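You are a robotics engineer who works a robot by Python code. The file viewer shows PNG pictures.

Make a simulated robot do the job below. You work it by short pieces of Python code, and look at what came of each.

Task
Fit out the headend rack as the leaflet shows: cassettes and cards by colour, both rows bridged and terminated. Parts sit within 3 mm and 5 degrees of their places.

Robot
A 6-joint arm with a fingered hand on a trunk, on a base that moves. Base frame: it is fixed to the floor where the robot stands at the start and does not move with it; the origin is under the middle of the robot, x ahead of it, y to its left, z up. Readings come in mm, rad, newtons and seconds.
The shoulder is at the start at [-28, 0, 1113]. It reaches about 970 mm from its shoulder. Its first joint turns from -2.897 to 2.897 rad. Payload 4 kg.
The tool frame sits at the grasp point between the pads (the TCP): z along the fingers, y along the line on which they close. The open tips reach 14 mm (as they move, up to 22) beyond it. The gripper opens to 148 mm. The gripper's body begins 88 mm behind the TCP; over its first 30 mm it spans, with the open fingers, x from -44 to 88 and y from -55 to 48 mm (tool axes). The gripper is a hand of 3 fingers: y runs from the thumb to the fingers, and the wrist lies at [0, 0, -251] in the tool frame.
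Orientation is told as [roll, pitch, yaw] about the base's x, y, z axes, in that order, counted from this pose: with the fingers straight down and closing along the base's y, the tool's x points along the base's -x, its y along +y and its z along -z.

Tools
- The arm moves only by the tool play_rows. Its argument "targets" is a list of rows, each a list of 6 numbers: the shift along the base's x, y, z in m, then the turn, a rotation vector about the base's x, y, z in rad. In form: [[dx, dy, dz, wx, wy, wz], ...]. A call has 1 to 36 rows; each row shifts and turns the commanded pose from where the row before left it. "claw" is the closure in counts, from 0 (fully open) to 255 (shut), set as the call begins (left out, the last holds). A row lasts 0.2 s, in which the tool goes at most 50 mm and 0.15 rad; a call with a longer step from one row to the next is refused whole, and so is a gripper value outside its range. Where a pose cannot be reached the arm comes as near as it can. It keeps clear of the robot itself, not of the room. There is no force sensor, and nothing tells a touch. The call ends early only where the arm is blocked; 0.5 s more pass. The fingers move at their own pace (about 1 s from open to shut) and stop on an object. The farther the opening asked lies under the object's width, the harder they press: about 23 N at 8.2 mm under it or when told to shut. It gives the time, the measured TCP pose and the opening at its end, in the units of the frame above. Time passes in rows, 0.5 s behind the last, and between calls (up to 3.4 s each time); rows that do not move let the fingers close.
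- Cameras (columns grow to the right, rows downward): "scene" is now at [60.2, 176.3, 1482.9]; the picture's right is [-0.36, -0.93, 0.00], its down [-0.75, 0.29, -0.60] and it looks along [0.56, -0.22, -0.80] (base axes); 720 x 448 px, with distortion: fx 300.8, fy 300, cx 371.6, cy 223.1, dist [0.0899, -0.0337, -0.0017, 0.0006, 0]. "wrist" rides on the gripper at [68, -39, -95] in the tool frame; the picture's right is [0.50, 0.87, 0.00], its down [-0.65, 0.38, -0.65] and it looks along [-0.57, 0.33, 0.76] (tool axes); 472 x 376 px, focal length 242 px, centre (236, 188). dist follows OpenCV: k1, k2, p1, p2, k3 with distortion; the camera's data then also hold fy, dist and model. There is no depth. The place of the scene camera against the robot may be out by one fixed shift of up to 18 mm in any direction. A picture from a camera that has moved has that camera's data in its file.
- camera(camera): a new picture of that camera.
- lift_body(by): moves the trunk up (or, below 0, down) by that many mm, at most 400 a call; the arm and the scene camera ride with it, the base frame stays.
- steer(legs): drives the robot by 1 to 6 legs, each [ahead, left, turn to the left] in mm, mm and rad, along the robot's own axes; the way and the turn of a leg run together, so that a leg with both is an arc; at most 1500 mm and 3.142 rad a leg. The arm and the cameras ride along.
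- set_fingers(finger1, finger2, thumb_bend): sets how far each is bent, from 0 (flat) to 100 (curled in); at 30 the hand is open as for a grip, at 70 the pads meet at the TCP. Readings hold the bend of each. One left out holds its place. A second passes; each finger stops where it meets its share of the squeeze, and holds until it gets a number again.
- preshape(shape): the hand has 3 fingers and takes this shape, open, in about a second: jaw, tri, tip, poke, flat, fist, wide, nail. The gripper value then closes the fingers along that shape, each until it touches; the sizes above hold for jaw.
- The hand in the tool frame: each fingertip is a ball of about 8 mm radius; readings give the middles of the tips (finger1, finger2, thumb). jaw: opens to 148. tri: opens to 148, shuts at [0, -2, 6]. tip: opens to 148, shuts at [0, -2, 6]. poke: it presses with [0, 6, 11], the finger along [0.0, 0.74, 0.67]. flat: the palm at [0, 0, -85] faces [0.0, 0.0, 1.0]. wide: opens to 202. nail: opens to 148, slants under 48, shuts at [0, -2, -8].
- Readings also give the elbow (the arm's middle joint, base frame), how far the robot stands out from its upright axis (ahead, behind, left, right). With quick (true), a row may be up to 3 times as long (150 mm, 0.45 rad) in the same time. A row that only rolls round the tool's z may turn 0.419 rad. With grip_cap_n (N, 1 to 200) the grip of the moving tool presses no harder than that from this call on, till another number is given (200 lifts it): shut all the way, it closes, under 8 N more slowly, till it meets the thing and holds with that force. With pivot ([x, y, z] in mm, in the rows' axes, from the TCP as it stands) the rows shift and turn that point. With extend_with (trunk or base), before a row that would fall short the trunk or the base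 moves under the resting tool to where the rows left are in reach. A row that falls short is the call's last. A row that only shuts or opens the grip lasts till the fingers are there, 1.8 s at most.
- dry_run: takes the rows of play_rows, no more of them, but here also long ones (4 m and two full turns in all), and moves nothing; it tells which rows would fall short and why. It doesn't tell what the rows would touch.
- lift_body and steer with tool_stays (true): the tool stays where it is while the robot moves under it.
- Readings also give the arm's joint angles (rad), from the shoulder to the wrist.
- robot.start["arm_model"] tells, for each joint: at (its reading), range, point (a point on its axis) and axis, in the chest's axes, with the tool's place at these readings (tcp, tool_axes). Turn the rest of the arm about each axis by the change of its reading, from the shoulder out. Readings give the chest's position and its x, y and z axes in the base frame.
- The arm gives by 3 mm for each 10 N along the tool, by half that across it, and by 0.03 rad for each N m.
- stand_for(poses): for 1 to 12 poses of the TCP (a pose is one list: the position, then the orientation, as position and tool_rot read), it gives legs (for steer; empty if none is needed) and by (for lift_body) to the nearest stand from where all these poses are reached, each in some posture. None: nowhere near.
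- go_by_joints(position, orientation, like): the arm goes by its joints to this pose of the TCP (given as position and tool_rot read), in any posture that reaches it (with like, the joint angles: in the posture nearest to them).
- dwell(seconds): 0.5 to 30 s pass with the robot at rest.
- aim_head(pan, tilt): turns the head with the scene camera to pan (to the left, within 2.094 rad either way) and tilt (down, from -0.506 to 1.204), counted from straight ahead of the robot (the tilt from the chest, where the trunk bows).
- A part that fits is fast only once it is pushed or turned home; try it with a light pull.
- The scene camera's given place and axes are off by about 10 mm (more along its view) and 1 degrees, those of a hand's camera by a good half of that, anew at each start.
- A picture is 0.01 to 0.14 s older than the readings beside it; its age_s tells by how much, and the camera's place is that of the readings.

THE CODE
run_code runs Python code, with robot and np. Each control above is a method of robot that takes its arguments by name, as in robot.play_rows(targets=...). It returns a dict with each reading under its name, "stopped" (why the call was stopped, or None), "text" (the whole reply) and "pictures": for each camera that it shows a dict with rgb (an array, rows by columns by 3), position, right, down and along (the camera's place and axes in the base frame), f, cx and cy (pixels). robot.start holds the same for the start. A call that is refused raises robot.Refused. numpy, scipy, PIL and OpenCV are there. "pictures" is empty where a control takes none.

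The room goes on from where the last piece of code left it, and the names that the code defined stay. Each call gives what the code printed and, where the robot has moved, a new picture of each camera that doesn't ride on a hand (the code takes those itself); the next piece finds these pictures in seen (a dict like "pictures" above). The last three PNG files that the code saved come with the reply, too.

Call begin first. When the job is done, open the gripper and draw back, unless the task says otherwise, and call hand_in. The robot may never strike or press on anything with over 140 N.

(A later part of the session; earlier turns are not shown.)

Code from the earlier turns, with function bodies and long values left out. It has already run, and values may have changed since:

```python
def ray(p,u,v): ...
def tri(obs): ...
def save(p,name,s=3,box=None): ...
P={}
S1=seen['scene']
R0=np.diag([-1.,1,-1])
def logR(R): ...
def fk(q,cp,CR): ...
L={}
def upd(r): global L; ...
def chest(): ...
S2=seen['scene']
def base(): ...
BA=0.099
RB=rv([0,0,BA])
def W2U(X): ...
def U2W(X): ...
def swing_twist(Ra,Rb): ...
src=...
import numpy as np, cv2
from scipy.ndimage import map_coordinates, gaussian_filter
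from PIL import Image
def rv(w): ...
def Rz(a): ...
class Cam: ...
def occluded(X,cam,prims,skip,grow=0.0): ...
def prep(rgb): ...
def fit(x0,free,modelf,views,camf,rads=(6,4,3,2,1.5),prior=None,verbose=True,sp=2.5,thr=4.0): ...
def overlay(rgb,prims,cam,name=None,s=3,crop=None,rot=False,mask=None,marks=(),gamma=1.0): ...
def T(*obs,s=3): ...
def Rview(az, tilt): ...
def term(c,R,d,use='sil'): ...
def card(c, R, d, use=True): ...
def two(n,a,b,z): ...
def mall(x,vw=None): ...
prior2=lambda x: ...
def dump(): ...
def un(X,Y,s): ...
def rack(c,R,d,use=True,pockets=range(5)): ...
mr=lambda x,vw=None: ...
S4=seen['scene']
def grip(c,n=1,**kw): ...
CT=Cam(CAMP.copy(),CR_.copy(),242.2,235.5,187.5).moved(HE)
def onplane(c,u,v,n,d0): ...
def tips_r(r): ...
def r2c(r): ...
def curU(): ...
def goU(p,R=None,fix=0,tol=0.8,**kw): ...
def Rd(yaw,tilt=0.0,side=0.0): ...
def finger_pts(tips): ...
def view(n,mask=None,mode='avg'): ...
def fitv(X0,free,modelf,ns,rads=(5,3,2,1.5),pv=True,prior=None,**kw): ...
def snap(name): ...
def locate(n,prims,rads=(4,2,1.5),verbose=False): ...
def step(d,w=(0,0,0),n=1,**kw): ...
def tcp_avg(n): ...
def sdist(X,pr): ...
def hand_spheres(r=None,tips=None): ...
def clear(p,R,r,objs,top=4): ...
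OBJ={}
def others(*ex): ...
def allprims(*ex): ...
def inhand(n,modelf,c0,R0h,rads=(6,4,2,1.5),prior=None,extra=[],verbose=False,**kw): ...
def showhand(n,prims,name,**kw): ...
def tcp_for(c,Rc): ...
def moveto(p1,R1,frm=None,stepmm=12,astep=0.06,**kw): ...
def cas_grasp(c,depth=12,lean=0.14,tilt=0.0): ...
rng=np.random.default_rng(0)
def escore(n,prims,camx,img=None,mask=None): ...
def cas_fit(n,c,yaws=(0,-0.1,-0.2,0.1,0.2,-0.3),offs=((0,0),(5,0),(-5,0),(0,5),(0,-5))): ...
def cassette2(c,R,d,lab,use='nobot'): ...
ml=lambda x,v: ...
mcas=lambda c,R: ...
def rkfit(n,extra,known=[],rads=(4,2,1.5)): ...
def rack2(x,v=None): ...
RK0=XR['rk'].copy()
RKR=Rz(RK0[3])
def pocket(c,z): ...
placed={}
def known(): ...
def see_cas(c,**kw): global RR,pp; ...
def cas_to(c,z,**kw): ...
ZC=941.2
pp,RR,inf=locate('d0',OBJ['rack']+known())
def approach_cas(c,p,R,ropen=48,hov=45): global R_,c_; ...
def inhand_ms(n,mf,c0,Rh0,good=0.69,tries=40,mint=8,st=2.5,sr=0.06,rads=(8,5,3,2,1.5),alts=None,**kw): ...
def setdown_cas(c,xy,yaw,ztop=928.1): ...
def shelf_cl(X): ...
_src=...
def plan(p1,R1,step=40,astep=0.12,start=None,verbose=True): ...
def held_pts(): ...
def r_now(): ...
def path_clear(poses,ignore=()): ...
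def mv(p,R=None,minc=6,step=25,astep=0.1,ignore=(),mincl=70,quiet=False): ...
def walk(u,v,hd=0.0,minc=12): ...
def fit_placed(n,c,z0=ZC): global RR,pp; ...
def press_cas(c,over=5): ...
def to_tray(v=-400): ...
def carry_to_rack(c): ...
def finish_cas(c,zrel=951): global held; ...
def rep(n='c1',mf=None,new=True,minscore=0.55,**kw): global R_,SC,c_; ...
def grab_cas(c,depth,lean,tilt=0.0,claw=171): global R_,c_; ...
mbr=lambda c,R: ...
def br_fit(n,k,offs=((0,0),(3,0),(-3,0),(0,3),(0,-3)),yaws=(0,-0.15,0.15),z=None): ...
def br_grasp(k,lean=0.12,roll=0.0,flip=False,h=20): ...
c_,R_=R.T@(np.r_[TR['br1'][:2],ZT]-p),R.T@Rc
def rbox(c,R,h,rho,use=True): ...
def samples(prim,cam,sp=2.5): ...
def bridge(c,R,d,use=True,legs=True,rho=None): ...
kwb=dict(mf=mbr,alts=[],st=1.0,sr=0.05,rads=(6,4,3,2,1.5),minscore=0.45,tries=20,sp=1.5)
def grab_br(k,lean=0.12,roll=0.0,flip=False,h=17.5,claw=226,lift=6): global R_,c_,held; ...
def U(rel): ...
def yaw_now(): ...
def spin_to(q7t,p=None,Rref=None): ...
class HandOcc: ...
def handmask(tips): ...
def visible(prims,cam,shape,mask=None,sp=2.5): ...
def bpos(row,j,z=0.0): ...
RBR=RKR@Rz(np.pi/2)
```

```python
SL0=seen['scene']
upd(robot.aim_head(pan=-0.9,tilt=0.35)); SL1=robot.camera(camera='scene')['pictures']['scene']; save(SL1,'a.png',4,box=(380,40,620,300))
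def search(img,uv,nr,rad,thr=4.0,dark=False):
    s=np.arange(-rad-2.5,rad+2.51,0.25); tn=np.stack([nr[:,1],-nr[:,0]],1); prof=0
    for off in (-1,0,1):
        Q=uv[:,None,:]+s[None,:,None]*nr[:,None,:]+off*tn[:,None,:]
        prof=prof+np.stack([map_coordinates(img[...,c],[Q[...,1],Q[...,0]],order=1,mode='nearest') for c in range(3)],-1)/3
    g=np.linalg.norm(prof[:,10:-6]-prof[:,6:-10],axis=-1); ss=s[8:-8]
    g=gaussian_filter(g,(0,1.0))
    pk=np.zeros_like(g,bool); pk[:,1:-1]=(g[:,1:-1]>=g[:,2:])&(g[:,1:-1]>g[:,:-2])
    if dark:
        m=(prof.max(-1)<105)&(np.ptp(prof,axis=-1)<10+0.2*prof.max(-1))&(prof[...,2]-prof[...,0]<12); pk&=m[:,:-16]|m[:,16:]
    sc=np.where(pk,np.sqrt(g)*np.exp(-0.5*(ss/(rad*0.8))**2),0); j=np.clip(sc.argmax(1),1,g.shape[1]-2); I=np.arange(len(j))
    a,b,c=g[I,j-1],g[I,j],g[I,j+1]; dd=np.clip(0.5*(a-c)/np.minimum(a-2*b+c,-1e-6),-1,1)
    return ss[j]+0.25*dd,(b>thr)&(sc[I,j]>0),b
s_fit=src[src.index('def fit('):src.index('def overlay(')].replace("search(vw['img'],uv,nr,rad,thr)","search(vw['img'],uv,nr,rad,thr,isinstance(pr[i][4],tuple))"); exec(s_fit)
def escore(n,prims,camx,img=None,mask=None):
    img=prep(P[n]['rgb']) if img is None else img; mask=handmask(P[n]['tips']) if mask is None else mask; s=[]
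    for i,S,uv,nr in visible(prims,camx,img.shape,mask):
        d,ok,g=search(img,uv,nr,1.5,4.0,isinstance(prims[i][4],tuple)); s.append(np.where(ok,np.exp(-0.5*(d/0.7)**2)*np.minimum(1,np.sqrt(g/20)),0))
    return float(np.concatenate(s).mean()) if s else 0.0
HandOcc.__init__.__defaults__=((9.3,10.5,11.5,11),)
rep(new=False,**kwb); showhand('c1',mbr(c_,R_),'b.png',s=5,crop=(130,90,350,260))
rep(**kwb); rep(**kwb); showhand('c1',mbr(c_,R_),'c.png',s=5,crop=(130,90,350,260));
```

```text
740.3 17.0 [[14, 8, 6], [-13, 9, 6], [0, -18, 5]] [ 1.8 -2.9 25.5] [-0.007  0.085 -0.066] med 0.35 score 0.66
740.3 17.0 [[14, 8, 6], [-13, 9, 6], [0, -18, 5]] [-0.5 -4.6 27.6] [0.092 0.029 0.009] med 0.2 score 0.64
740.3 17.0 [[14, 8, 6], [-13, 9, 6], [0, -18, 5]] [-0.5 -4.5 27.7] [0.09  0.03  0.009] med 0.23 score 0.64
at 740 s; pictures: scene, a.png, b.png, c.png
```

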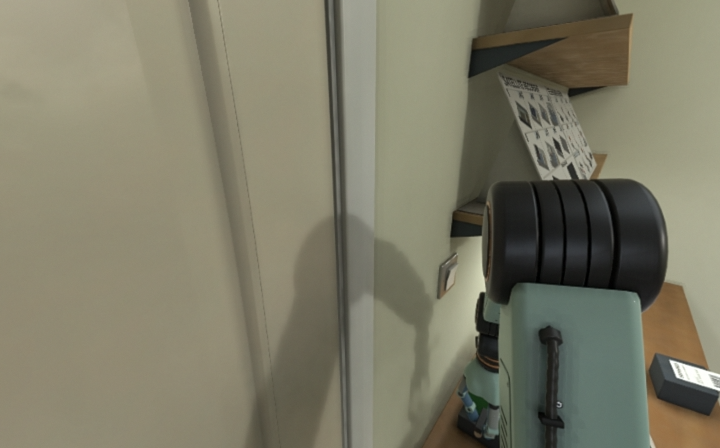

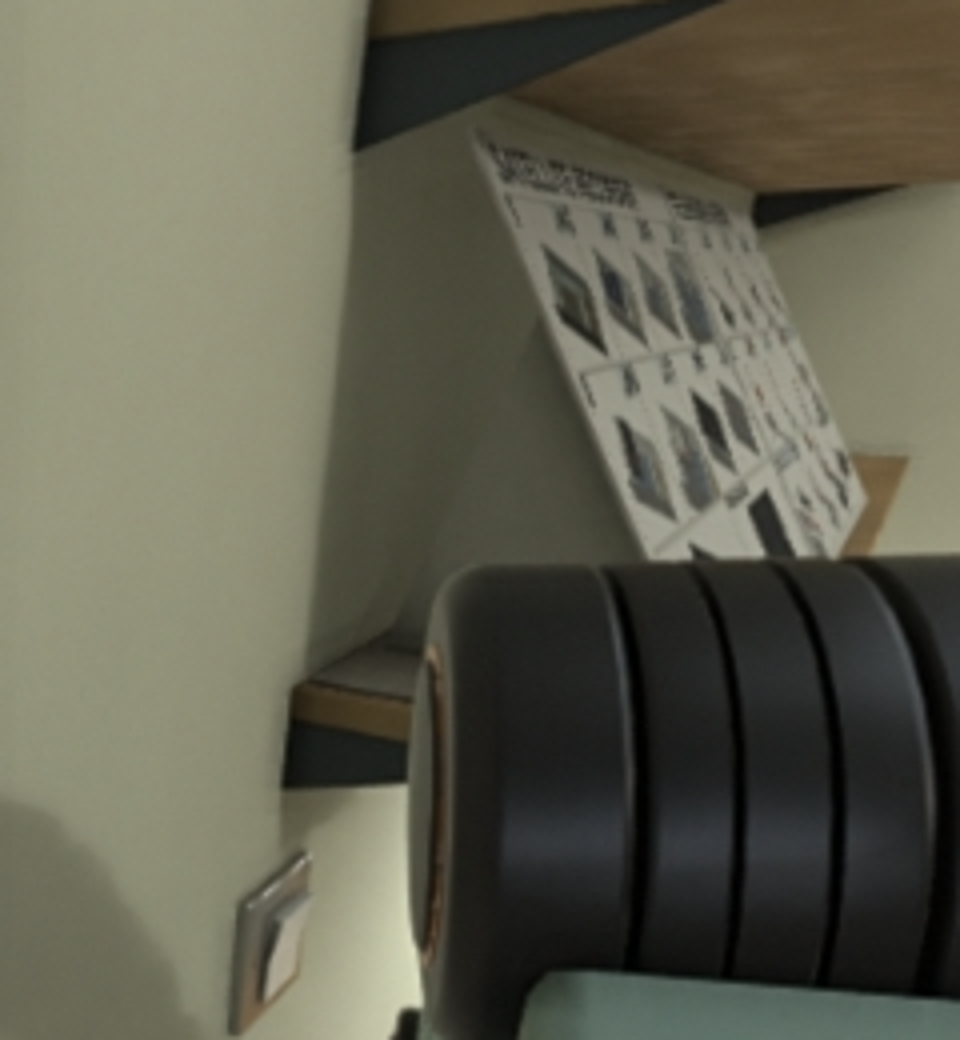

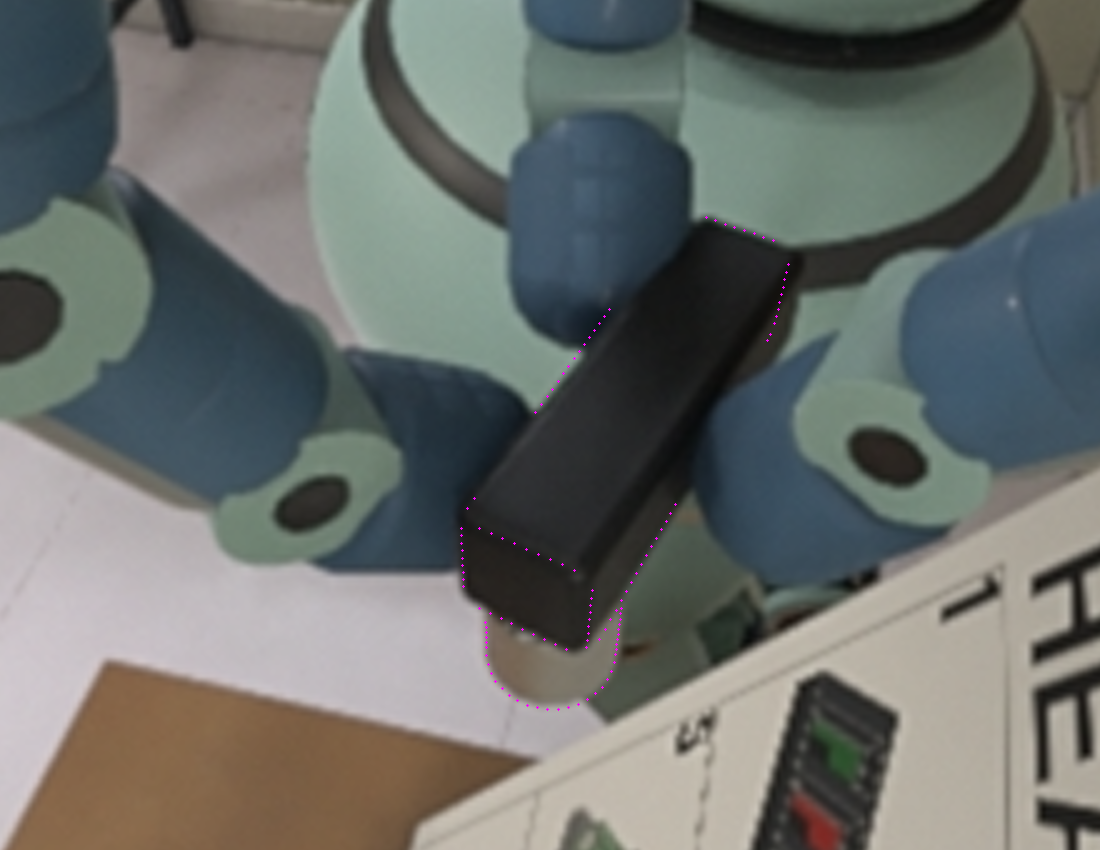

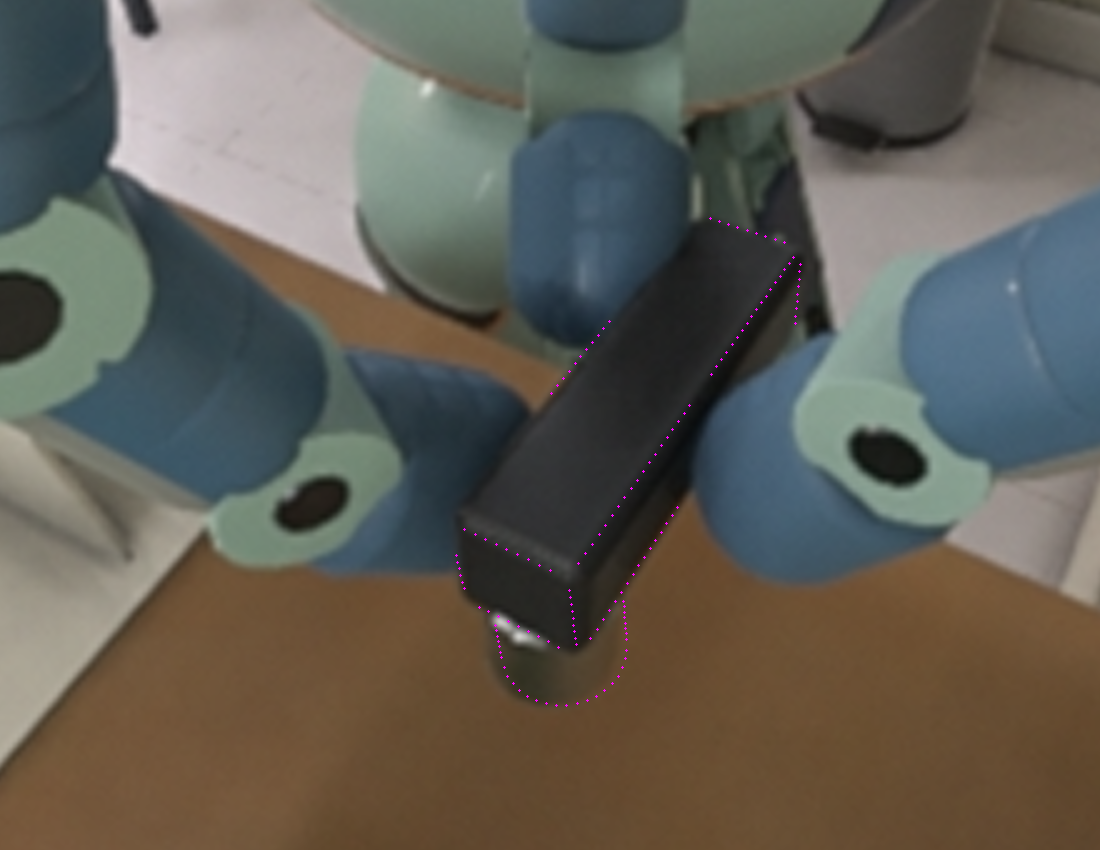

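```python
def rayU(p,u,v): o,d=ray(p,u,v); return W2U(o),W2U(d)
for nm,uv in (('shelf top back',(380+293/4,40+686/4)),('shelf bottom back',(380+291/4,40+724/4)),('bracket low',(380+283/4,40+788/4)),('bracket 2',(380+405/4,40+786/4)),('switch',(380+238/4,40+905/4))):
    o,d=rayU(SL1,*uv); print(nm,[(o+d*(vv-o[1])/d[1]).round() for vv in (390,410,430)])
X,e=tri([(S1,556/2.5,125/2.5),(S2,377,14),(S4,219.5,84)]); print(W2U(X),e)
p1,R1=tcp_for(bpos(0,0,20),RBR); q=plan(U2W(p1),RB@R1)[1]; pts=np.array([W2U(a) for a in fk(q,*chest())[2]]); print(pts.round())
for vv in (406,430): s=(vv-pts[2][1])/(pts[4][1]-pts[2][1]); print((pts[2]+(pts[4]-pts[2])*s).round())
```

```text
shelf top back [array([ 985.,  390., 1390.]), array([ 977.,  410., 1396.]), array([ 968.,  430., 1403.])]
shelf bottom back [array([ 984.,  390., 1367.]), array([ 976.,  410., 1375.]), array([ 967.,  430., 1382.])]
bracket low [array([ 985.,  390., 1328.]), array([ 977.,  410., 1337.]), array([ 968.,  430., 1346.])]
bracket 2 [array([ 918.,  390., 1347.]), array([ 912.,  410., 1355.]), array([ 906.,  430., 1363.])]
switch [array([1006.,  390., 1245.]), array([ 997.,  410., 1257.]), array([ 988.,  430., 1268.])]
[ 756.663  405.911 1383.026] [array([-0.5,  0.1]), array([0.1, 0.3]), array([ 0.3, -0.4])]
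plan q [1.19 0.76 0.   1.37 0.   1.04 1.94] wrist [ 902.  336. 1239.] shelf cl 57
[[ 659.  892.  996.]
 [ 673.  892. 1163.]
 [ 798.  627. 1398.]
 [ 838.  521. 1369.]
 [ 902.  336. 1239.]
 [ 896.  338. 1169.]]
[ 877.  406. 1277.]
[ 869.  430. 1290.]
at 740 s; pictures: none, as the robot has not moved
```

```python
def shelf_cl(X):
    d=np.linalg.norm([max(0,750-X[0]),max(0,1376-X[2]),max(0,X[1]-425)])
    d2=np.linalg.norm([max(0,767-X[0]),max(0,1352-X[2]),max(0,X[1]-225,-560-X[1])])
    B=np.array([[u,np.clip(X[1],385,425),1335+(968-u)*0.29] for u in np.linspace(830,968,12)])
    return min(d,d2,np.linalg.norm(B-X,axis=1).min())
exec(_src.replace("cl=min(shelf_cl(W2U(pts[2]+(pts[4]-pts[2])*s)) for pts in arm for s in np.linspace(0,1,6))",
 "cl=min(min([shelf_cl(W2U(pts[3]+(pts[4]-pts[3])*s)) for s in np.linspace(0,1,8)]+[shelf_cl(W2U(pts[2]))-25]) for pts in arm)"))
class HandOcc:
    def __init__(s,tips,which=(0,1,2),rad=(9.5,10.8,11.5,11)):
        C=[];Rr=[]
        for f in finger_pts(tips)[list(which)]:
            for k in range(3):
                for t in np.linspace(0,1,8): C.append(f[k]+(f[k+1]-f[k])*t); Rr.append(rad[k]+(rad[k+1]-rad[k])*t)
        s.C=(np.array(C)-CT.o)@CT.R; s.R=np.array(Rr)
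    def __call__(s,Xc):
        ln=np.linalg.norm(Xc,axis=1); d=Xc/ln[:,None]; t=d@s.C.T; per=np.sqrt(np.maximum(0,(s.C**2).sum(1)[None]-t**2))
        hit=per<s.R+0.006*t; ent=t-np.sqrt(np.maximum(0,(s.R-1.2)**2-per**2))
        return (hit&(ent<ln[:,None])).any(1)
def gprep(rgb,g=0.6): return prep(255*(rgb/255.)**g)
def br_inhand(ns,c0,Rh0,tries=12,show=None):
    Vs=[dict(n=n,img=prep(P[n]['rgb']),mask=HandOcc(P[n]['tips'],(2,))) for n in ns]; best=None
    for i in range(tries):
        c,R=(c0,Rh0) if i==0 else ((best[1] if i%2 else c0)+rng.normal(size=3)*0.8,(best[2] if i%2 else Rh0)@rv(rng.normal(size=3)*0.035))
        mf=lambda x,v: mbr(c+x['t'],rv(x['w'])@R)
        X,inf=fit(dict(t=np.zeros(3),w=np.zeros(3)),dict(t=None,w=None),mf,Vs,lambda x,v:CT,rads=(4,2.5,1.5,1.5),verbose=False,sp=1.5,thr=3)
        sc=np.mean([escore(v['n'],mf(X,None),CT,v['img'],v['mask']) for v in Vs])
        if best is None or sc>best[0]: best=(sc,c+X['t'],rv(X['w'])@R,inf)
    print('  inhand',best[1].round(2),logR(best[2]@R0.T),'score',round(best[0],2),'sd',best[3]['sd'].round(3),np.round(P[ns[-1]]['tips']).astype(int).tolist())
    if show: overlay(P[ns[-1]]['rgb'],mbr(best[1],best[2]),CT,show,mask=Vs[-1]['mask'],rot=True,s=5,crop=(130,90,350,260),gamma=0.7)
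    return best[1],best[2],best[0]
c_,R_=np.array([1.8,-3.5,25.]),rv([-0.02,0.08,-0.02])@R0
mv([800,400,1000],Rd(np.pi/2)); walk(685,995); mv([750,430,1000],Rd(np.pi/2)); snap('i0'); mv([750,400,960],Rd(np.pi/2)); snap('i1')
br_inhand(['i0'],c_,R_,show='a.png'); br_inhand(['i1'],c_,R_,show='b.png'); c_,R_,sc=br_inhand(['i0','i1'],c_,R_)
```

```text
mv [ 800  400 1000] q [1.33 0.54 0.   1.77 0.11 0.82 1.74] shelf 74 clear (34.6, 'green', 'held', np.int64(9))
walk (685, 995, 0.0) clear (33.9, 'green', 'held', np.int64(0)) base now [686.3 997.3   0. ] 0.005
mv [ 750  430 1000] q [1.46 0.69 0.   1.51 0.1  0.94 1.63] shelf 104 clear (38.0, 'green', 'held', np.int64(7))
mv [750 400 960] q [1.46 0.82 0.   1.39 0.1  0.93 1.63] shelf 111 clear (5.9, 'green', 'th0', np.int64(3))
Traceback (most recent call last):
  File "code95", line 33, in <module>
    mv([800,400,1000],Rd(np.pi/2)); walk(685,995); mv([750,430,1000],Rd(np.pi/2)); snap('i0'); mv([750,400,960],Rd(np.pi/2)); snap('i1')
                                                                                               ~~^^^^^^^^^^^^^^^^^^^^^^^^^^^
  File "code70", line 53, in mv
    if pl[2]<mincl or b[0]<minc: raise RuntimeError('too near: %s %s'%(pl[2],b))
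                                 ^^^^^^^^^^^^^^^^^^^^^^^^^^^^^^^^^^^^^^^^^^^^^^^
RuntimeError: too near: 110.888537516201 (5.9, 'green', 'th0', np.int64(3))
at 745 s; pictures: scene
```

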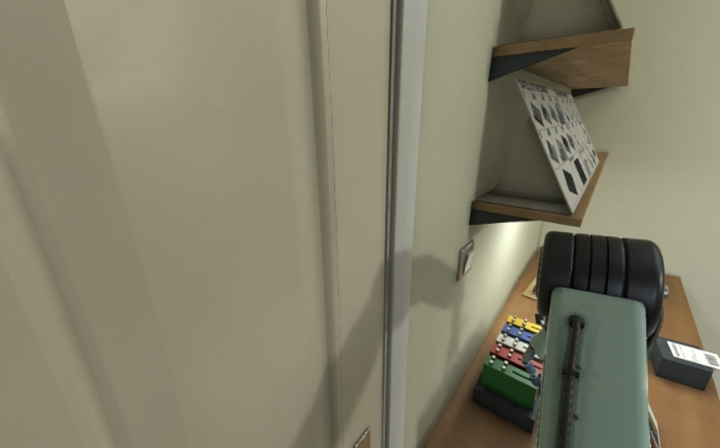

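```python
mv([745,380,1000],Rd(np.pi/2+0.3)); snap('i1')
br_inhand(['i0'],c_,R_,show='a.png'); br_inhand(['i1'],c_,R_,show='b.png'); c_,R_,sc=br_inhand(['i0','i1'],c_,R_)
```

```text
mv [ 745  380 1000] q [1.47 0.82 0.   1.26 0.09 1.05 1.32] shelf 87 clear (34.8, 'green', 'held', np.int64(1))
  inhand [ 2.5  -3.98 24.69] [-0.008  0.116 -0.016] score 0.77 sd [0.234 0.139 0.278 0.007 0.004 0.003] [[14, 8, 6], [-13, 9, 6], [0, -18, 5]]
  inhand [ 1.26 -3.74 26.1 ] [ 0.007  0.073 -0.006] score 0.74 sd [0.201 0.123 0.255 0.006 0.004 0.003] [[14, 8, 6], [-13, 9, 6], [0, -18, 5]]
  inhand [ 2.2  -3.91 25.04] [-0.004  0.113 -0.016] score 0.73 sd [0.165 0.093 0.199 0.005 0.003 0.002] [[14, 8, 6], [-13, 9, 6], [0, -18, 5]]
at 746 s; pictures: scene, a.png, b.png
```

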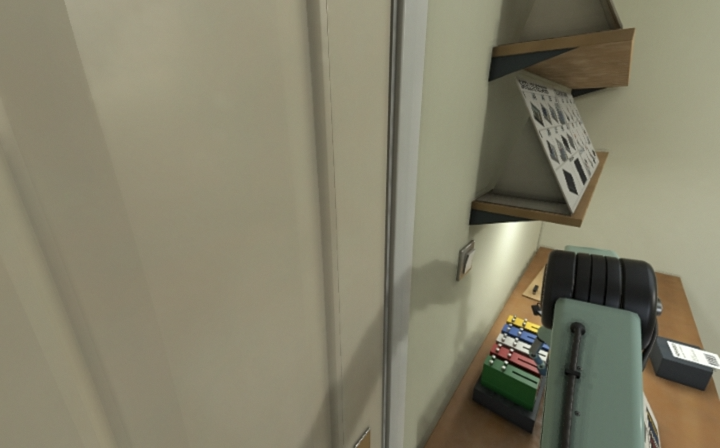

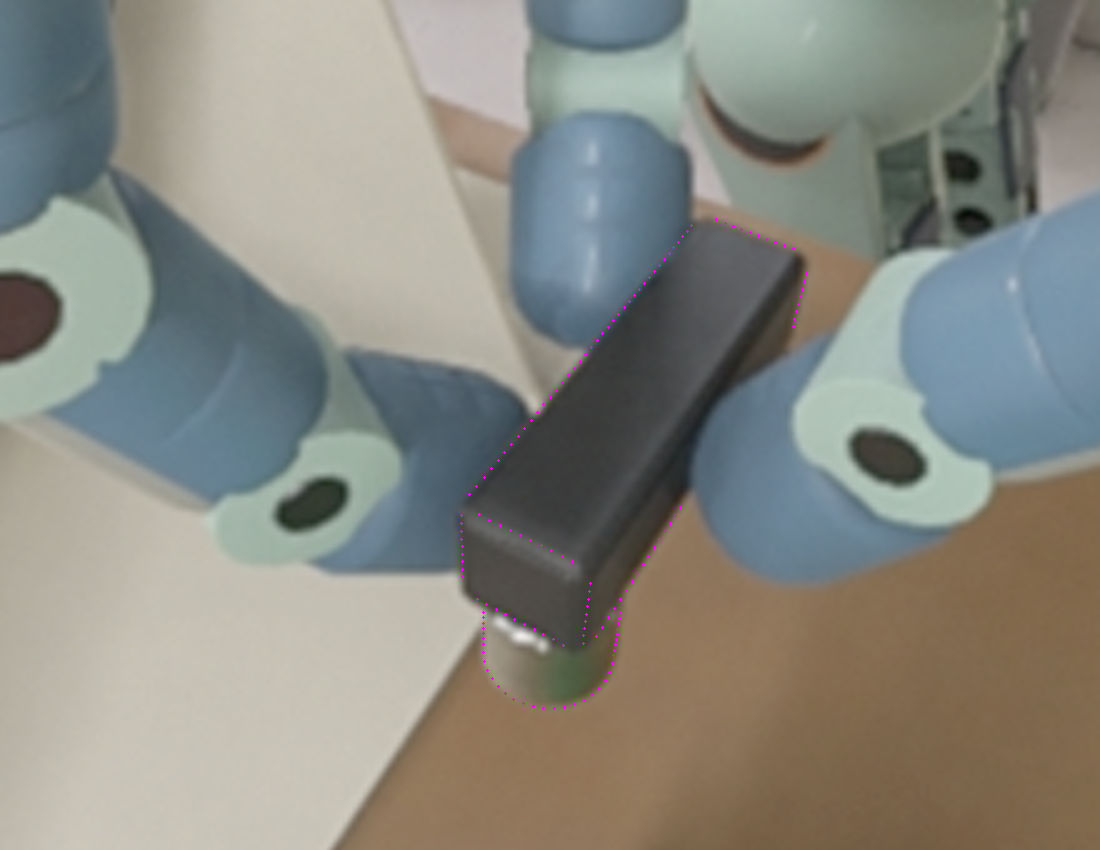

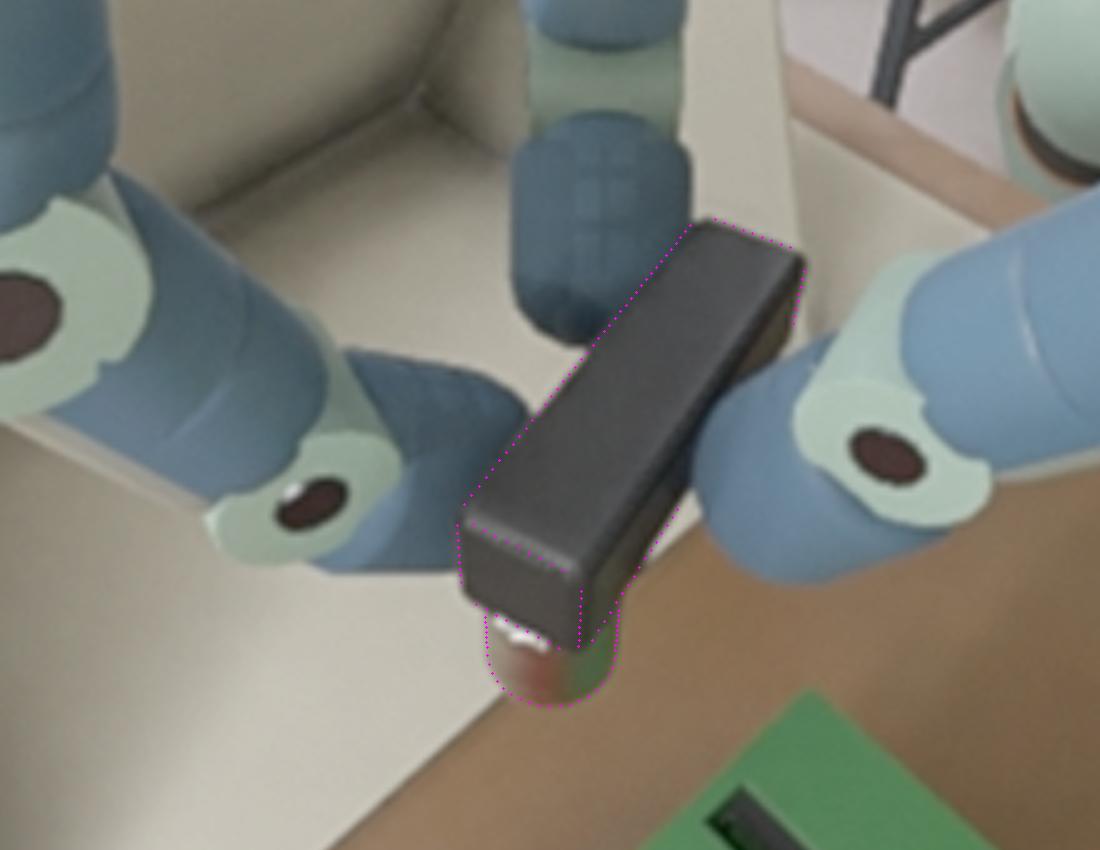

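```python
def rkloc(n,extra=()):
    p,R=tcp_avg(n); occ=[(k,p+R@c,R@Rr,h+1.2,False) for k,c,Rr,h,u in extra if k!='rect']
    return locate(n,OBJ['rack']+known()+occ,rads=(3,2,1.5))
def see_br(row,j,n='c1',refit=False,show=None):
    global pp,RR,c_,R_
    snap(n)
    if refit: c_,R_,sc=br_inhand([n],c_,R_,tries=6)
    pp,RR,inf=rkloc(n,mbr(c_,R_)); e=RBR.T@(pp+RR@c_-bpos(row,j)); w=logR(RBR.T@RR@R_)
    print('   bridge off (along,across,up)',e.round(2),'rot',w,'n',inf['n'],round(inf['med'],2),'read-seen',(tcp_avg(n)[0]-pp).round(1),np.round(L['fingertips']).astype(int).tolist())
    if show: overlay(P[n]['rgb'],known()+mbr(pp+RR@c_,RR@R_),Cam(pp+RR@CT.o,RR@CT.R,CT.f,CT.cx,CT.cy),show,mask=handmask(P[n]['tips']),s=5,crop=(110,50,370,260),rot=True,gamma=0.7)
    return e,w
def br_to(row,j,z,**kw):
    p1,R1=tcp_for(bpos(row,j,z),RBR); moveto(p1,R1,(pp,RR),**kw)
mv(*tcp_for(bpos(0,0,28),RBR)); see_br(0,0); br_to(0,0,15,stepmm=5,astep=0.02); see_br(0,0,show='a.png')
```

```text
mv [878. 344. 994.] q [1.3  1.17 0.   0.56 0.11 1.5  1.85] shelf 85 clear (15.1, 'wall', 'cam', np.int64(11))
   bridge off (along,across,up) [ 0.43 -0.82 27.74] rot [ 0.003 -0.     0.004] n 688 0.21 read-seen [-1.8  0.6  0. ] [[14, 8, 6], [-13, 9, 6], [0, -18, 5]]
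   bridge off (along,across,up) [-0.27  0.67 15.17] rot [-0.005 -0.004 -0.005] n 641 0.22 read-seen [-1.   2.  -0.6] [[14, 8, 6], [-13, 9, 6], [0, -18, 5]]
at 748 s; pictures: scene, a.png
```

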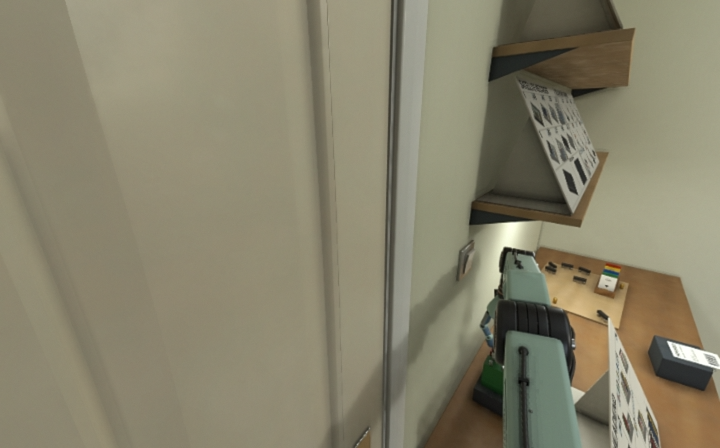

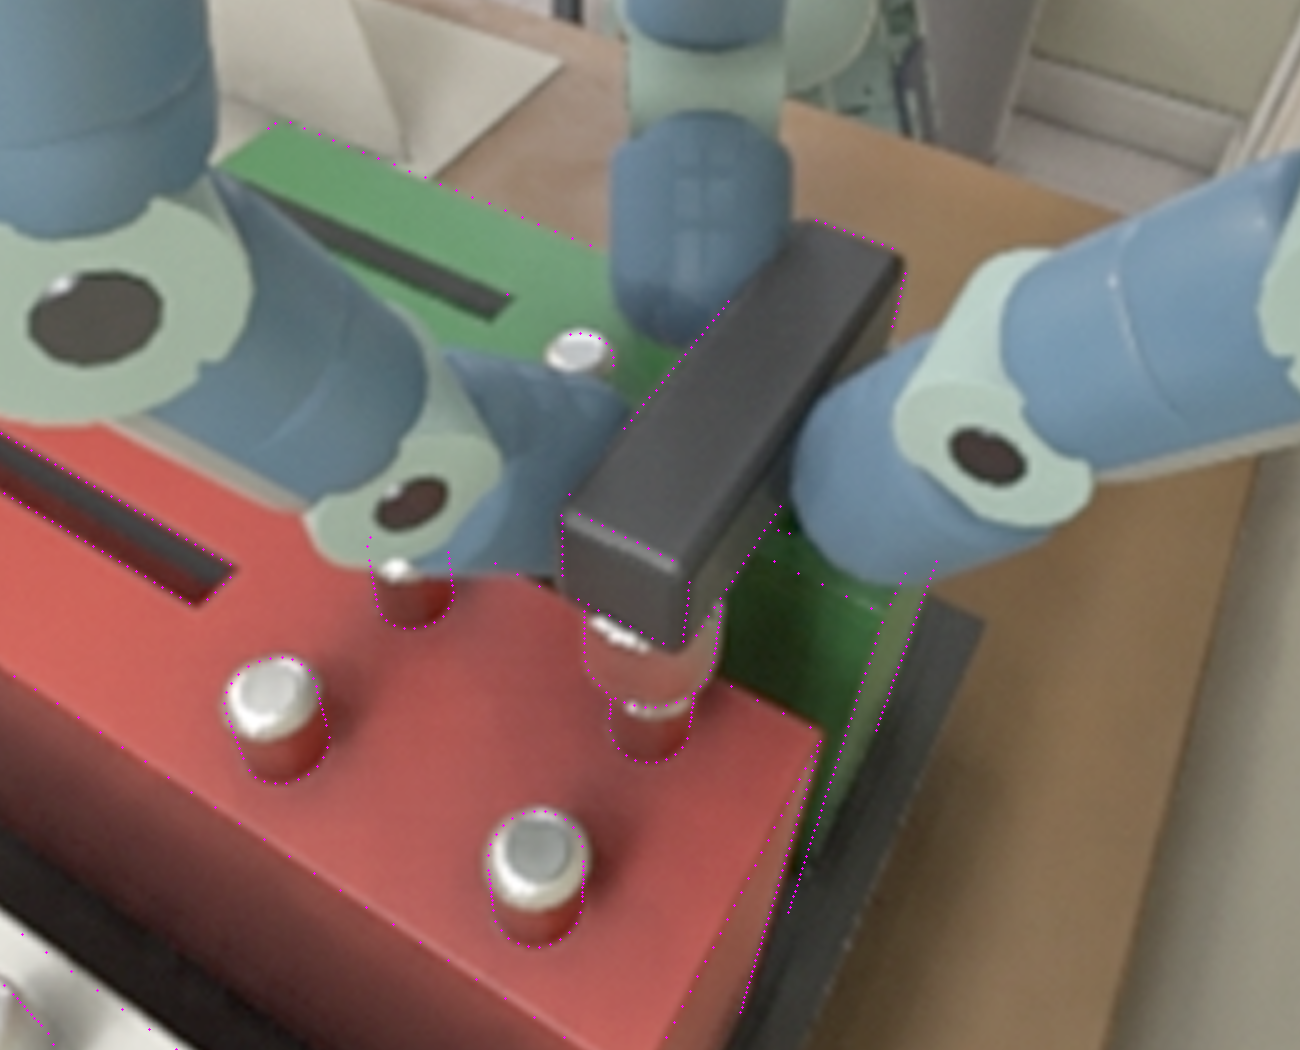

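```python
def br_step(e,dz,gain=1.0,n=2): step(RBR@np.array([-e[0]*gain,-e[1]*gain,dz]),n=n)
e=RBR.T@(pp+RR@c_-bpos(0,0)); br_step(e,-3.2); e,w=see_br(0,0)
br_step(e,-3); e,w=see_br(0,0); cs=c_.copy(),R_.copy(); br_inhand(['c1'],c_,R_,tries=4)
step([0,0,-3],n=2); e,w=see_br(0,0,show='a.png'); br_inhand(['c1'],c_,R_,tries=4);
```

```text
bridge off (along,across,up) [ 0.3  -0.06 12.67] rot [-0.005 -0.004 -0.005] n 640 0.22 read-seen [-0.   0.7 -0.5] [[14, 8, 6], [-13, 9, 6], [0, -18, 5]]
   bridge off (along,across,up) [-0.53 -0.63  9.55] rot [-0.005 -0.004 -0.005] n 644 0.24 read-seen [-0.4  1.   0.3] [[14, 8, 6], [-13, 9, 6], [0, -18, 5]]
  inhand [ 4.61 -4.67 22.53] [-0.009  0.142 -0.037] score 0.62 sd [0.276 0.156 0.322 0.007 0.005 0.003] [[14, 8, 6], [-13, 9, 6], [0, -18, 5]]
   bridge off (along,across,up) [-0.48 -0.58  6.16] rot [-0.004 -0.005 -0.005] n 632 0.24 read-seen [-1.2  0.7  0.3] [[14, 8, 6], [-13, 9, 6], [0, -18, 5]]
  inhand [ 4.19 -4.43 22.98] [-0.013  0.137 -0.035] score 0.65 sd [0.271 0.157 0.316 0.007 0.004 0.003] [[14, 8, 6], [-13, 9, 6], [0, -18, 5]]
at 751 s; pictures: scene, a.png
```

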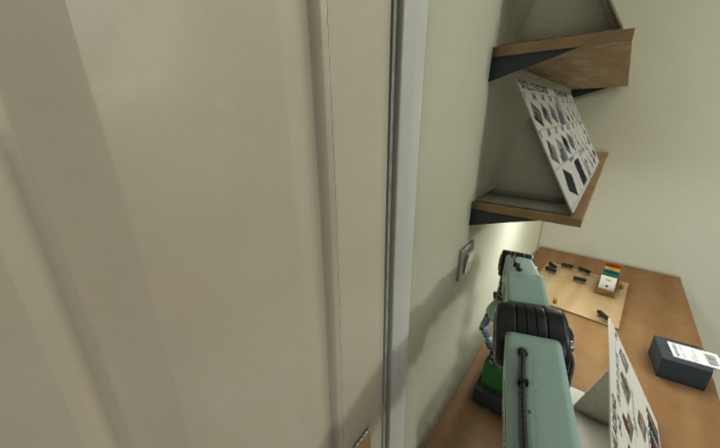

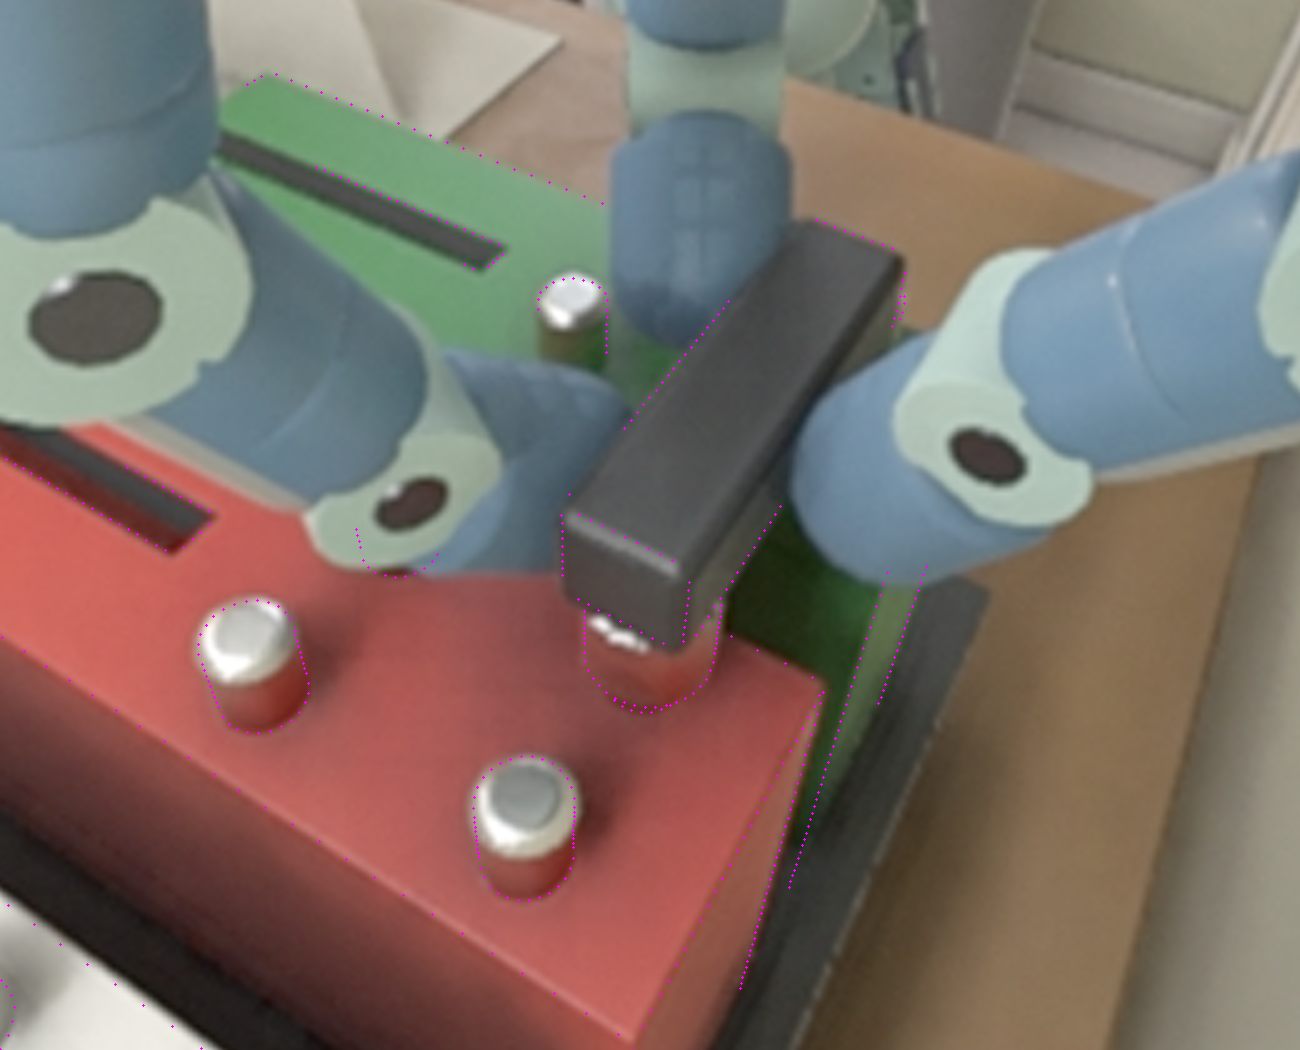

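```python
ims=[]
for d in (3,2.5,2.5,2.5):
    step([0,0,-d],n=2); e,w=see_br(0,0)
    ims.append(overlay(P['c1']['rgb'],mbr(c_,R_),CT,None,s=5,crop=(180,110,290,240),rot=True,gamma=0.7))
Image.fromarray(np.hstack(ims)).save('a.png')
```

```text
bridge off (along,across,up) [-0.52 -0.47  2.99] rot [-0.005 -0.004 -0.005] n 620 0.23 read-seen [-1.   0.8 -0.1] [[14, 8, 6], [-13, 9, 6], [0, -18, 5]]
   bridge off (along,across,up) [-0.14 -1.04  1.34] rot [-0.005 -0.003 -0.005] n 631 0.23 read-seen [-0.6  0.6  0.5] [[14, 8, 6], [-13, 9, 6], [0, -18, 5]]
   bridge off (along,across,up) [ 0.   -0.89 -0.01] rot [-0.005 -0.004 -0.005] n 630 0.23 read-seen [-0.3  0.7  0.2] [[14, 8, 6], [-13, 9, 6], [0, -18, 5]]
   bridge off (along,across,up) [ 0.22 -0.46 -2.84] rot [-0.006 -0.004 -0.005] n 607 0.22 read-seen [-1.2  1.5  0.5] [[14, 9, 6], [-12, 9, 4], [0, -18, 5]]
at 753 s; pictures: scene
```

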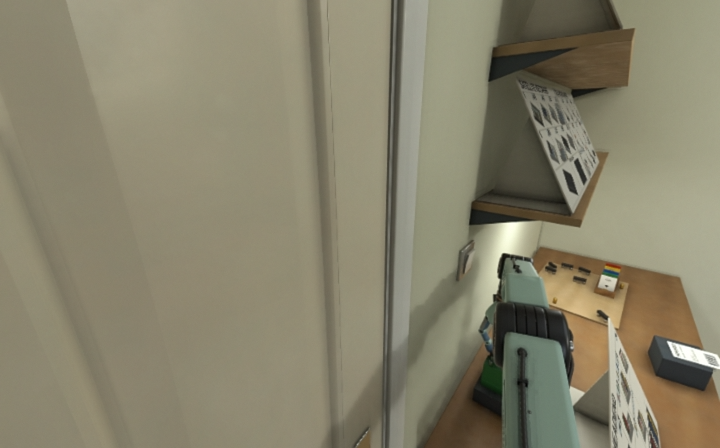

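```python
Image.fromarray(np.vstack([np.hstack(ims[:2]),np.hstack(ims[2:])])).save('a.png')
```

```text
at 753 s; pictures: a.png
```

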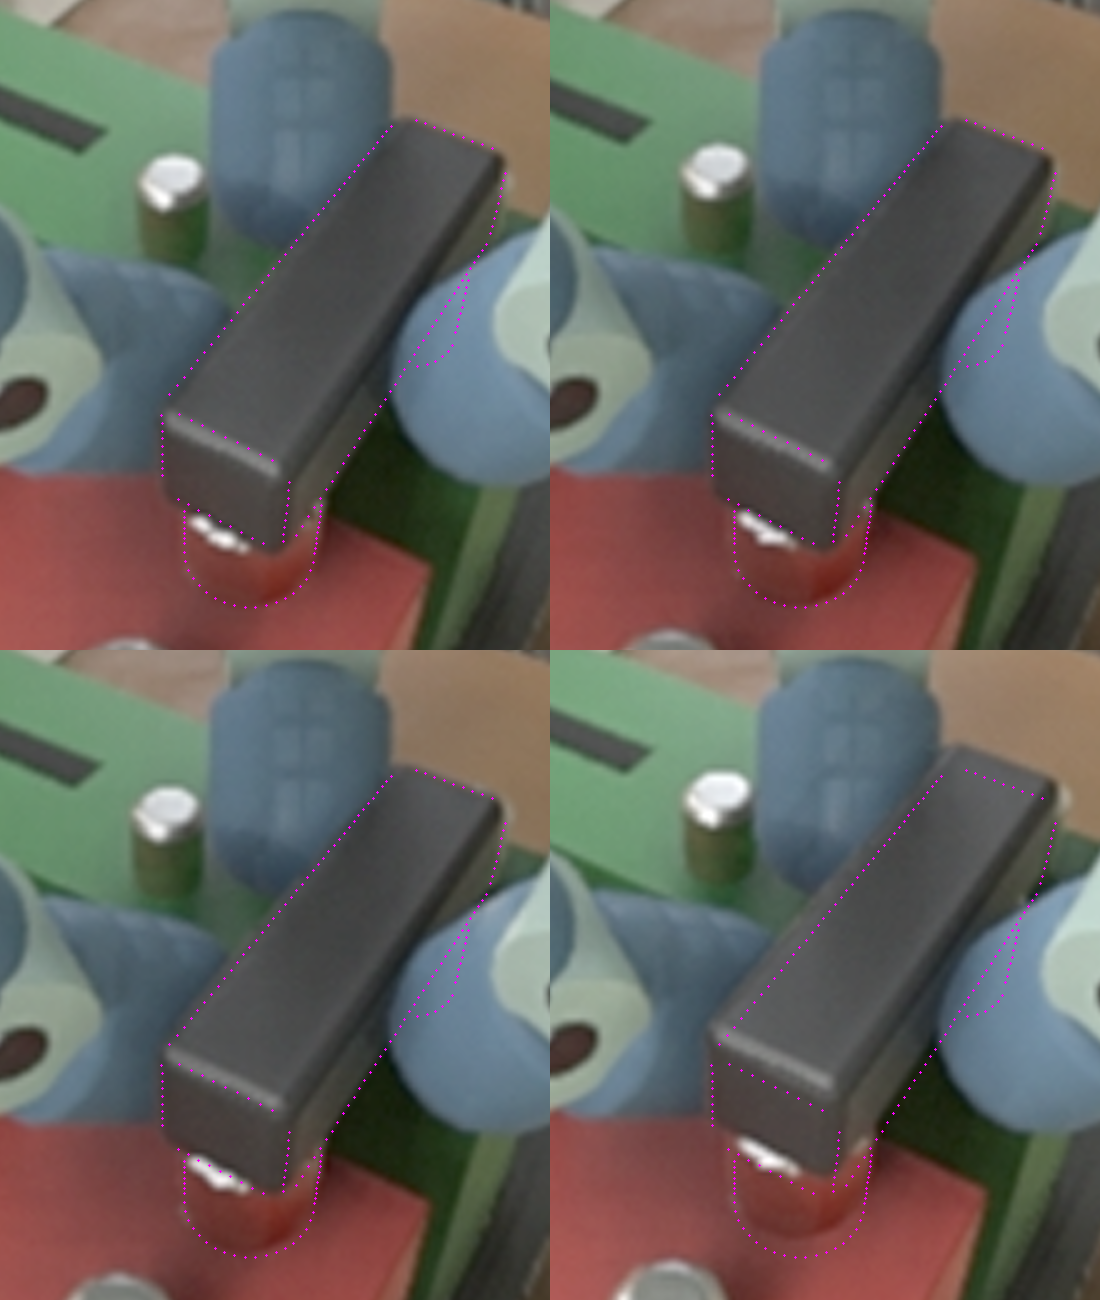

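```python
def fit_bridge_placed(n,row,j,show=None):
    global pp,RR
    m=mbr(bpos(row,j,1),RBR); pp,RR,inf=locate(n,OBJ['rack']+[p for k,v in placed.items() if k!=('b',row,j) for p in v]+[(k,c,R,h+1.5,False) for k,c,R,h,u in m],rads=(3,2,1.5))
    cm=Cam(pp+RR@CT.o,RR@CT.R,CT.f,CT.cx,CT.cy); vw=dict(n=n,img=prep(P[n]['rgb']),mask=handmask(P[n]['tips'])); occ=[(k,c,R,h,False) for kk,v in placed.items() if kk!=('b',row,j) for k,c,R,h,u in v if k!='rect' and (k=='box')]
    best=None
    for z0 in (0,2.5,5,10):
        mf=lambda x,v: mbr(bpos(row,j,z0)+RBR@x['t'],RBR@rv(x['w']))+occ
        X,inf=fit(dict(t=np.zeros(3),w=np.zeros(3)),dict(t=None,w=None),mf,[vw],lambda x,v:cm,rads=(4,2.5,1.5),verbose=False,sp=1.5,thr=3,prior=lambda x:np.r_[x['t'][:2]/0.15,x['w']/[0.01,0.05,0.01]])
        sc=escore(n,mf(X,None),cm)
        if best is None or sc>best[0]: best=(sc,X['t']+[0,0,z0],X['w'],mf(X,None))
    print('   placed',(row,j),best[1].round(2),best[2],'score',round(best[0],2))
    if show: overlay(P[n]['rgb'],best[3],cm,show,mask=vw['mask'],s=5,crop=(110,30,370,240),rot=True,gamma=0.7)
    return best
def press_br(row,j,over=5):
    grip(252,2); R=RR; tgt=bpos(row,j,25.7)-R@[0,-2.2,6]+[0,0,8]
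    moveto(tgt+[0,0,5],R,(pp,RR),stepmm=8); step([0,0,-5-over],n=4); snap('pr'); a=locate('pr',OBJ['rack']+known(),rads=(3,2,1.5))[0]
    print('pressed: off aim',(a-tgt).round(1),np.round(L['fingertips']).astype(int).tolist())
    step([0,0,over+18],n=3); grip(r2c(45),2)
grip(r2c(27),3); held=None; step([0,0,27],n=3); grip(r2c(45),1); snap('d0'); fit_bridge_placed('d0',0,0,'a.png')
placed[('b',0,0)]=OBJ['br1']=mbr(bpos(0,0,0),RBR)
press_br(0,0); snap('d0'); fit_bridge_placed('d0',0,0,'b.png');
```

```text
placed (0, 0) [ 0.04 -0.12  0.67] [-0.    -0.01  -0.001] score 0.6
pressed: off aim [-0.3  0.7  2.2] [[5, 5, 5], [-5, 5, 6], [0, -4, 5]]
   placed (0, 0) [ 0.04 -0.16  1.02] [ 0.002 -0.013 -0.003] score 0.62
at 764 s; pictures: scene, a.png, b.png
```

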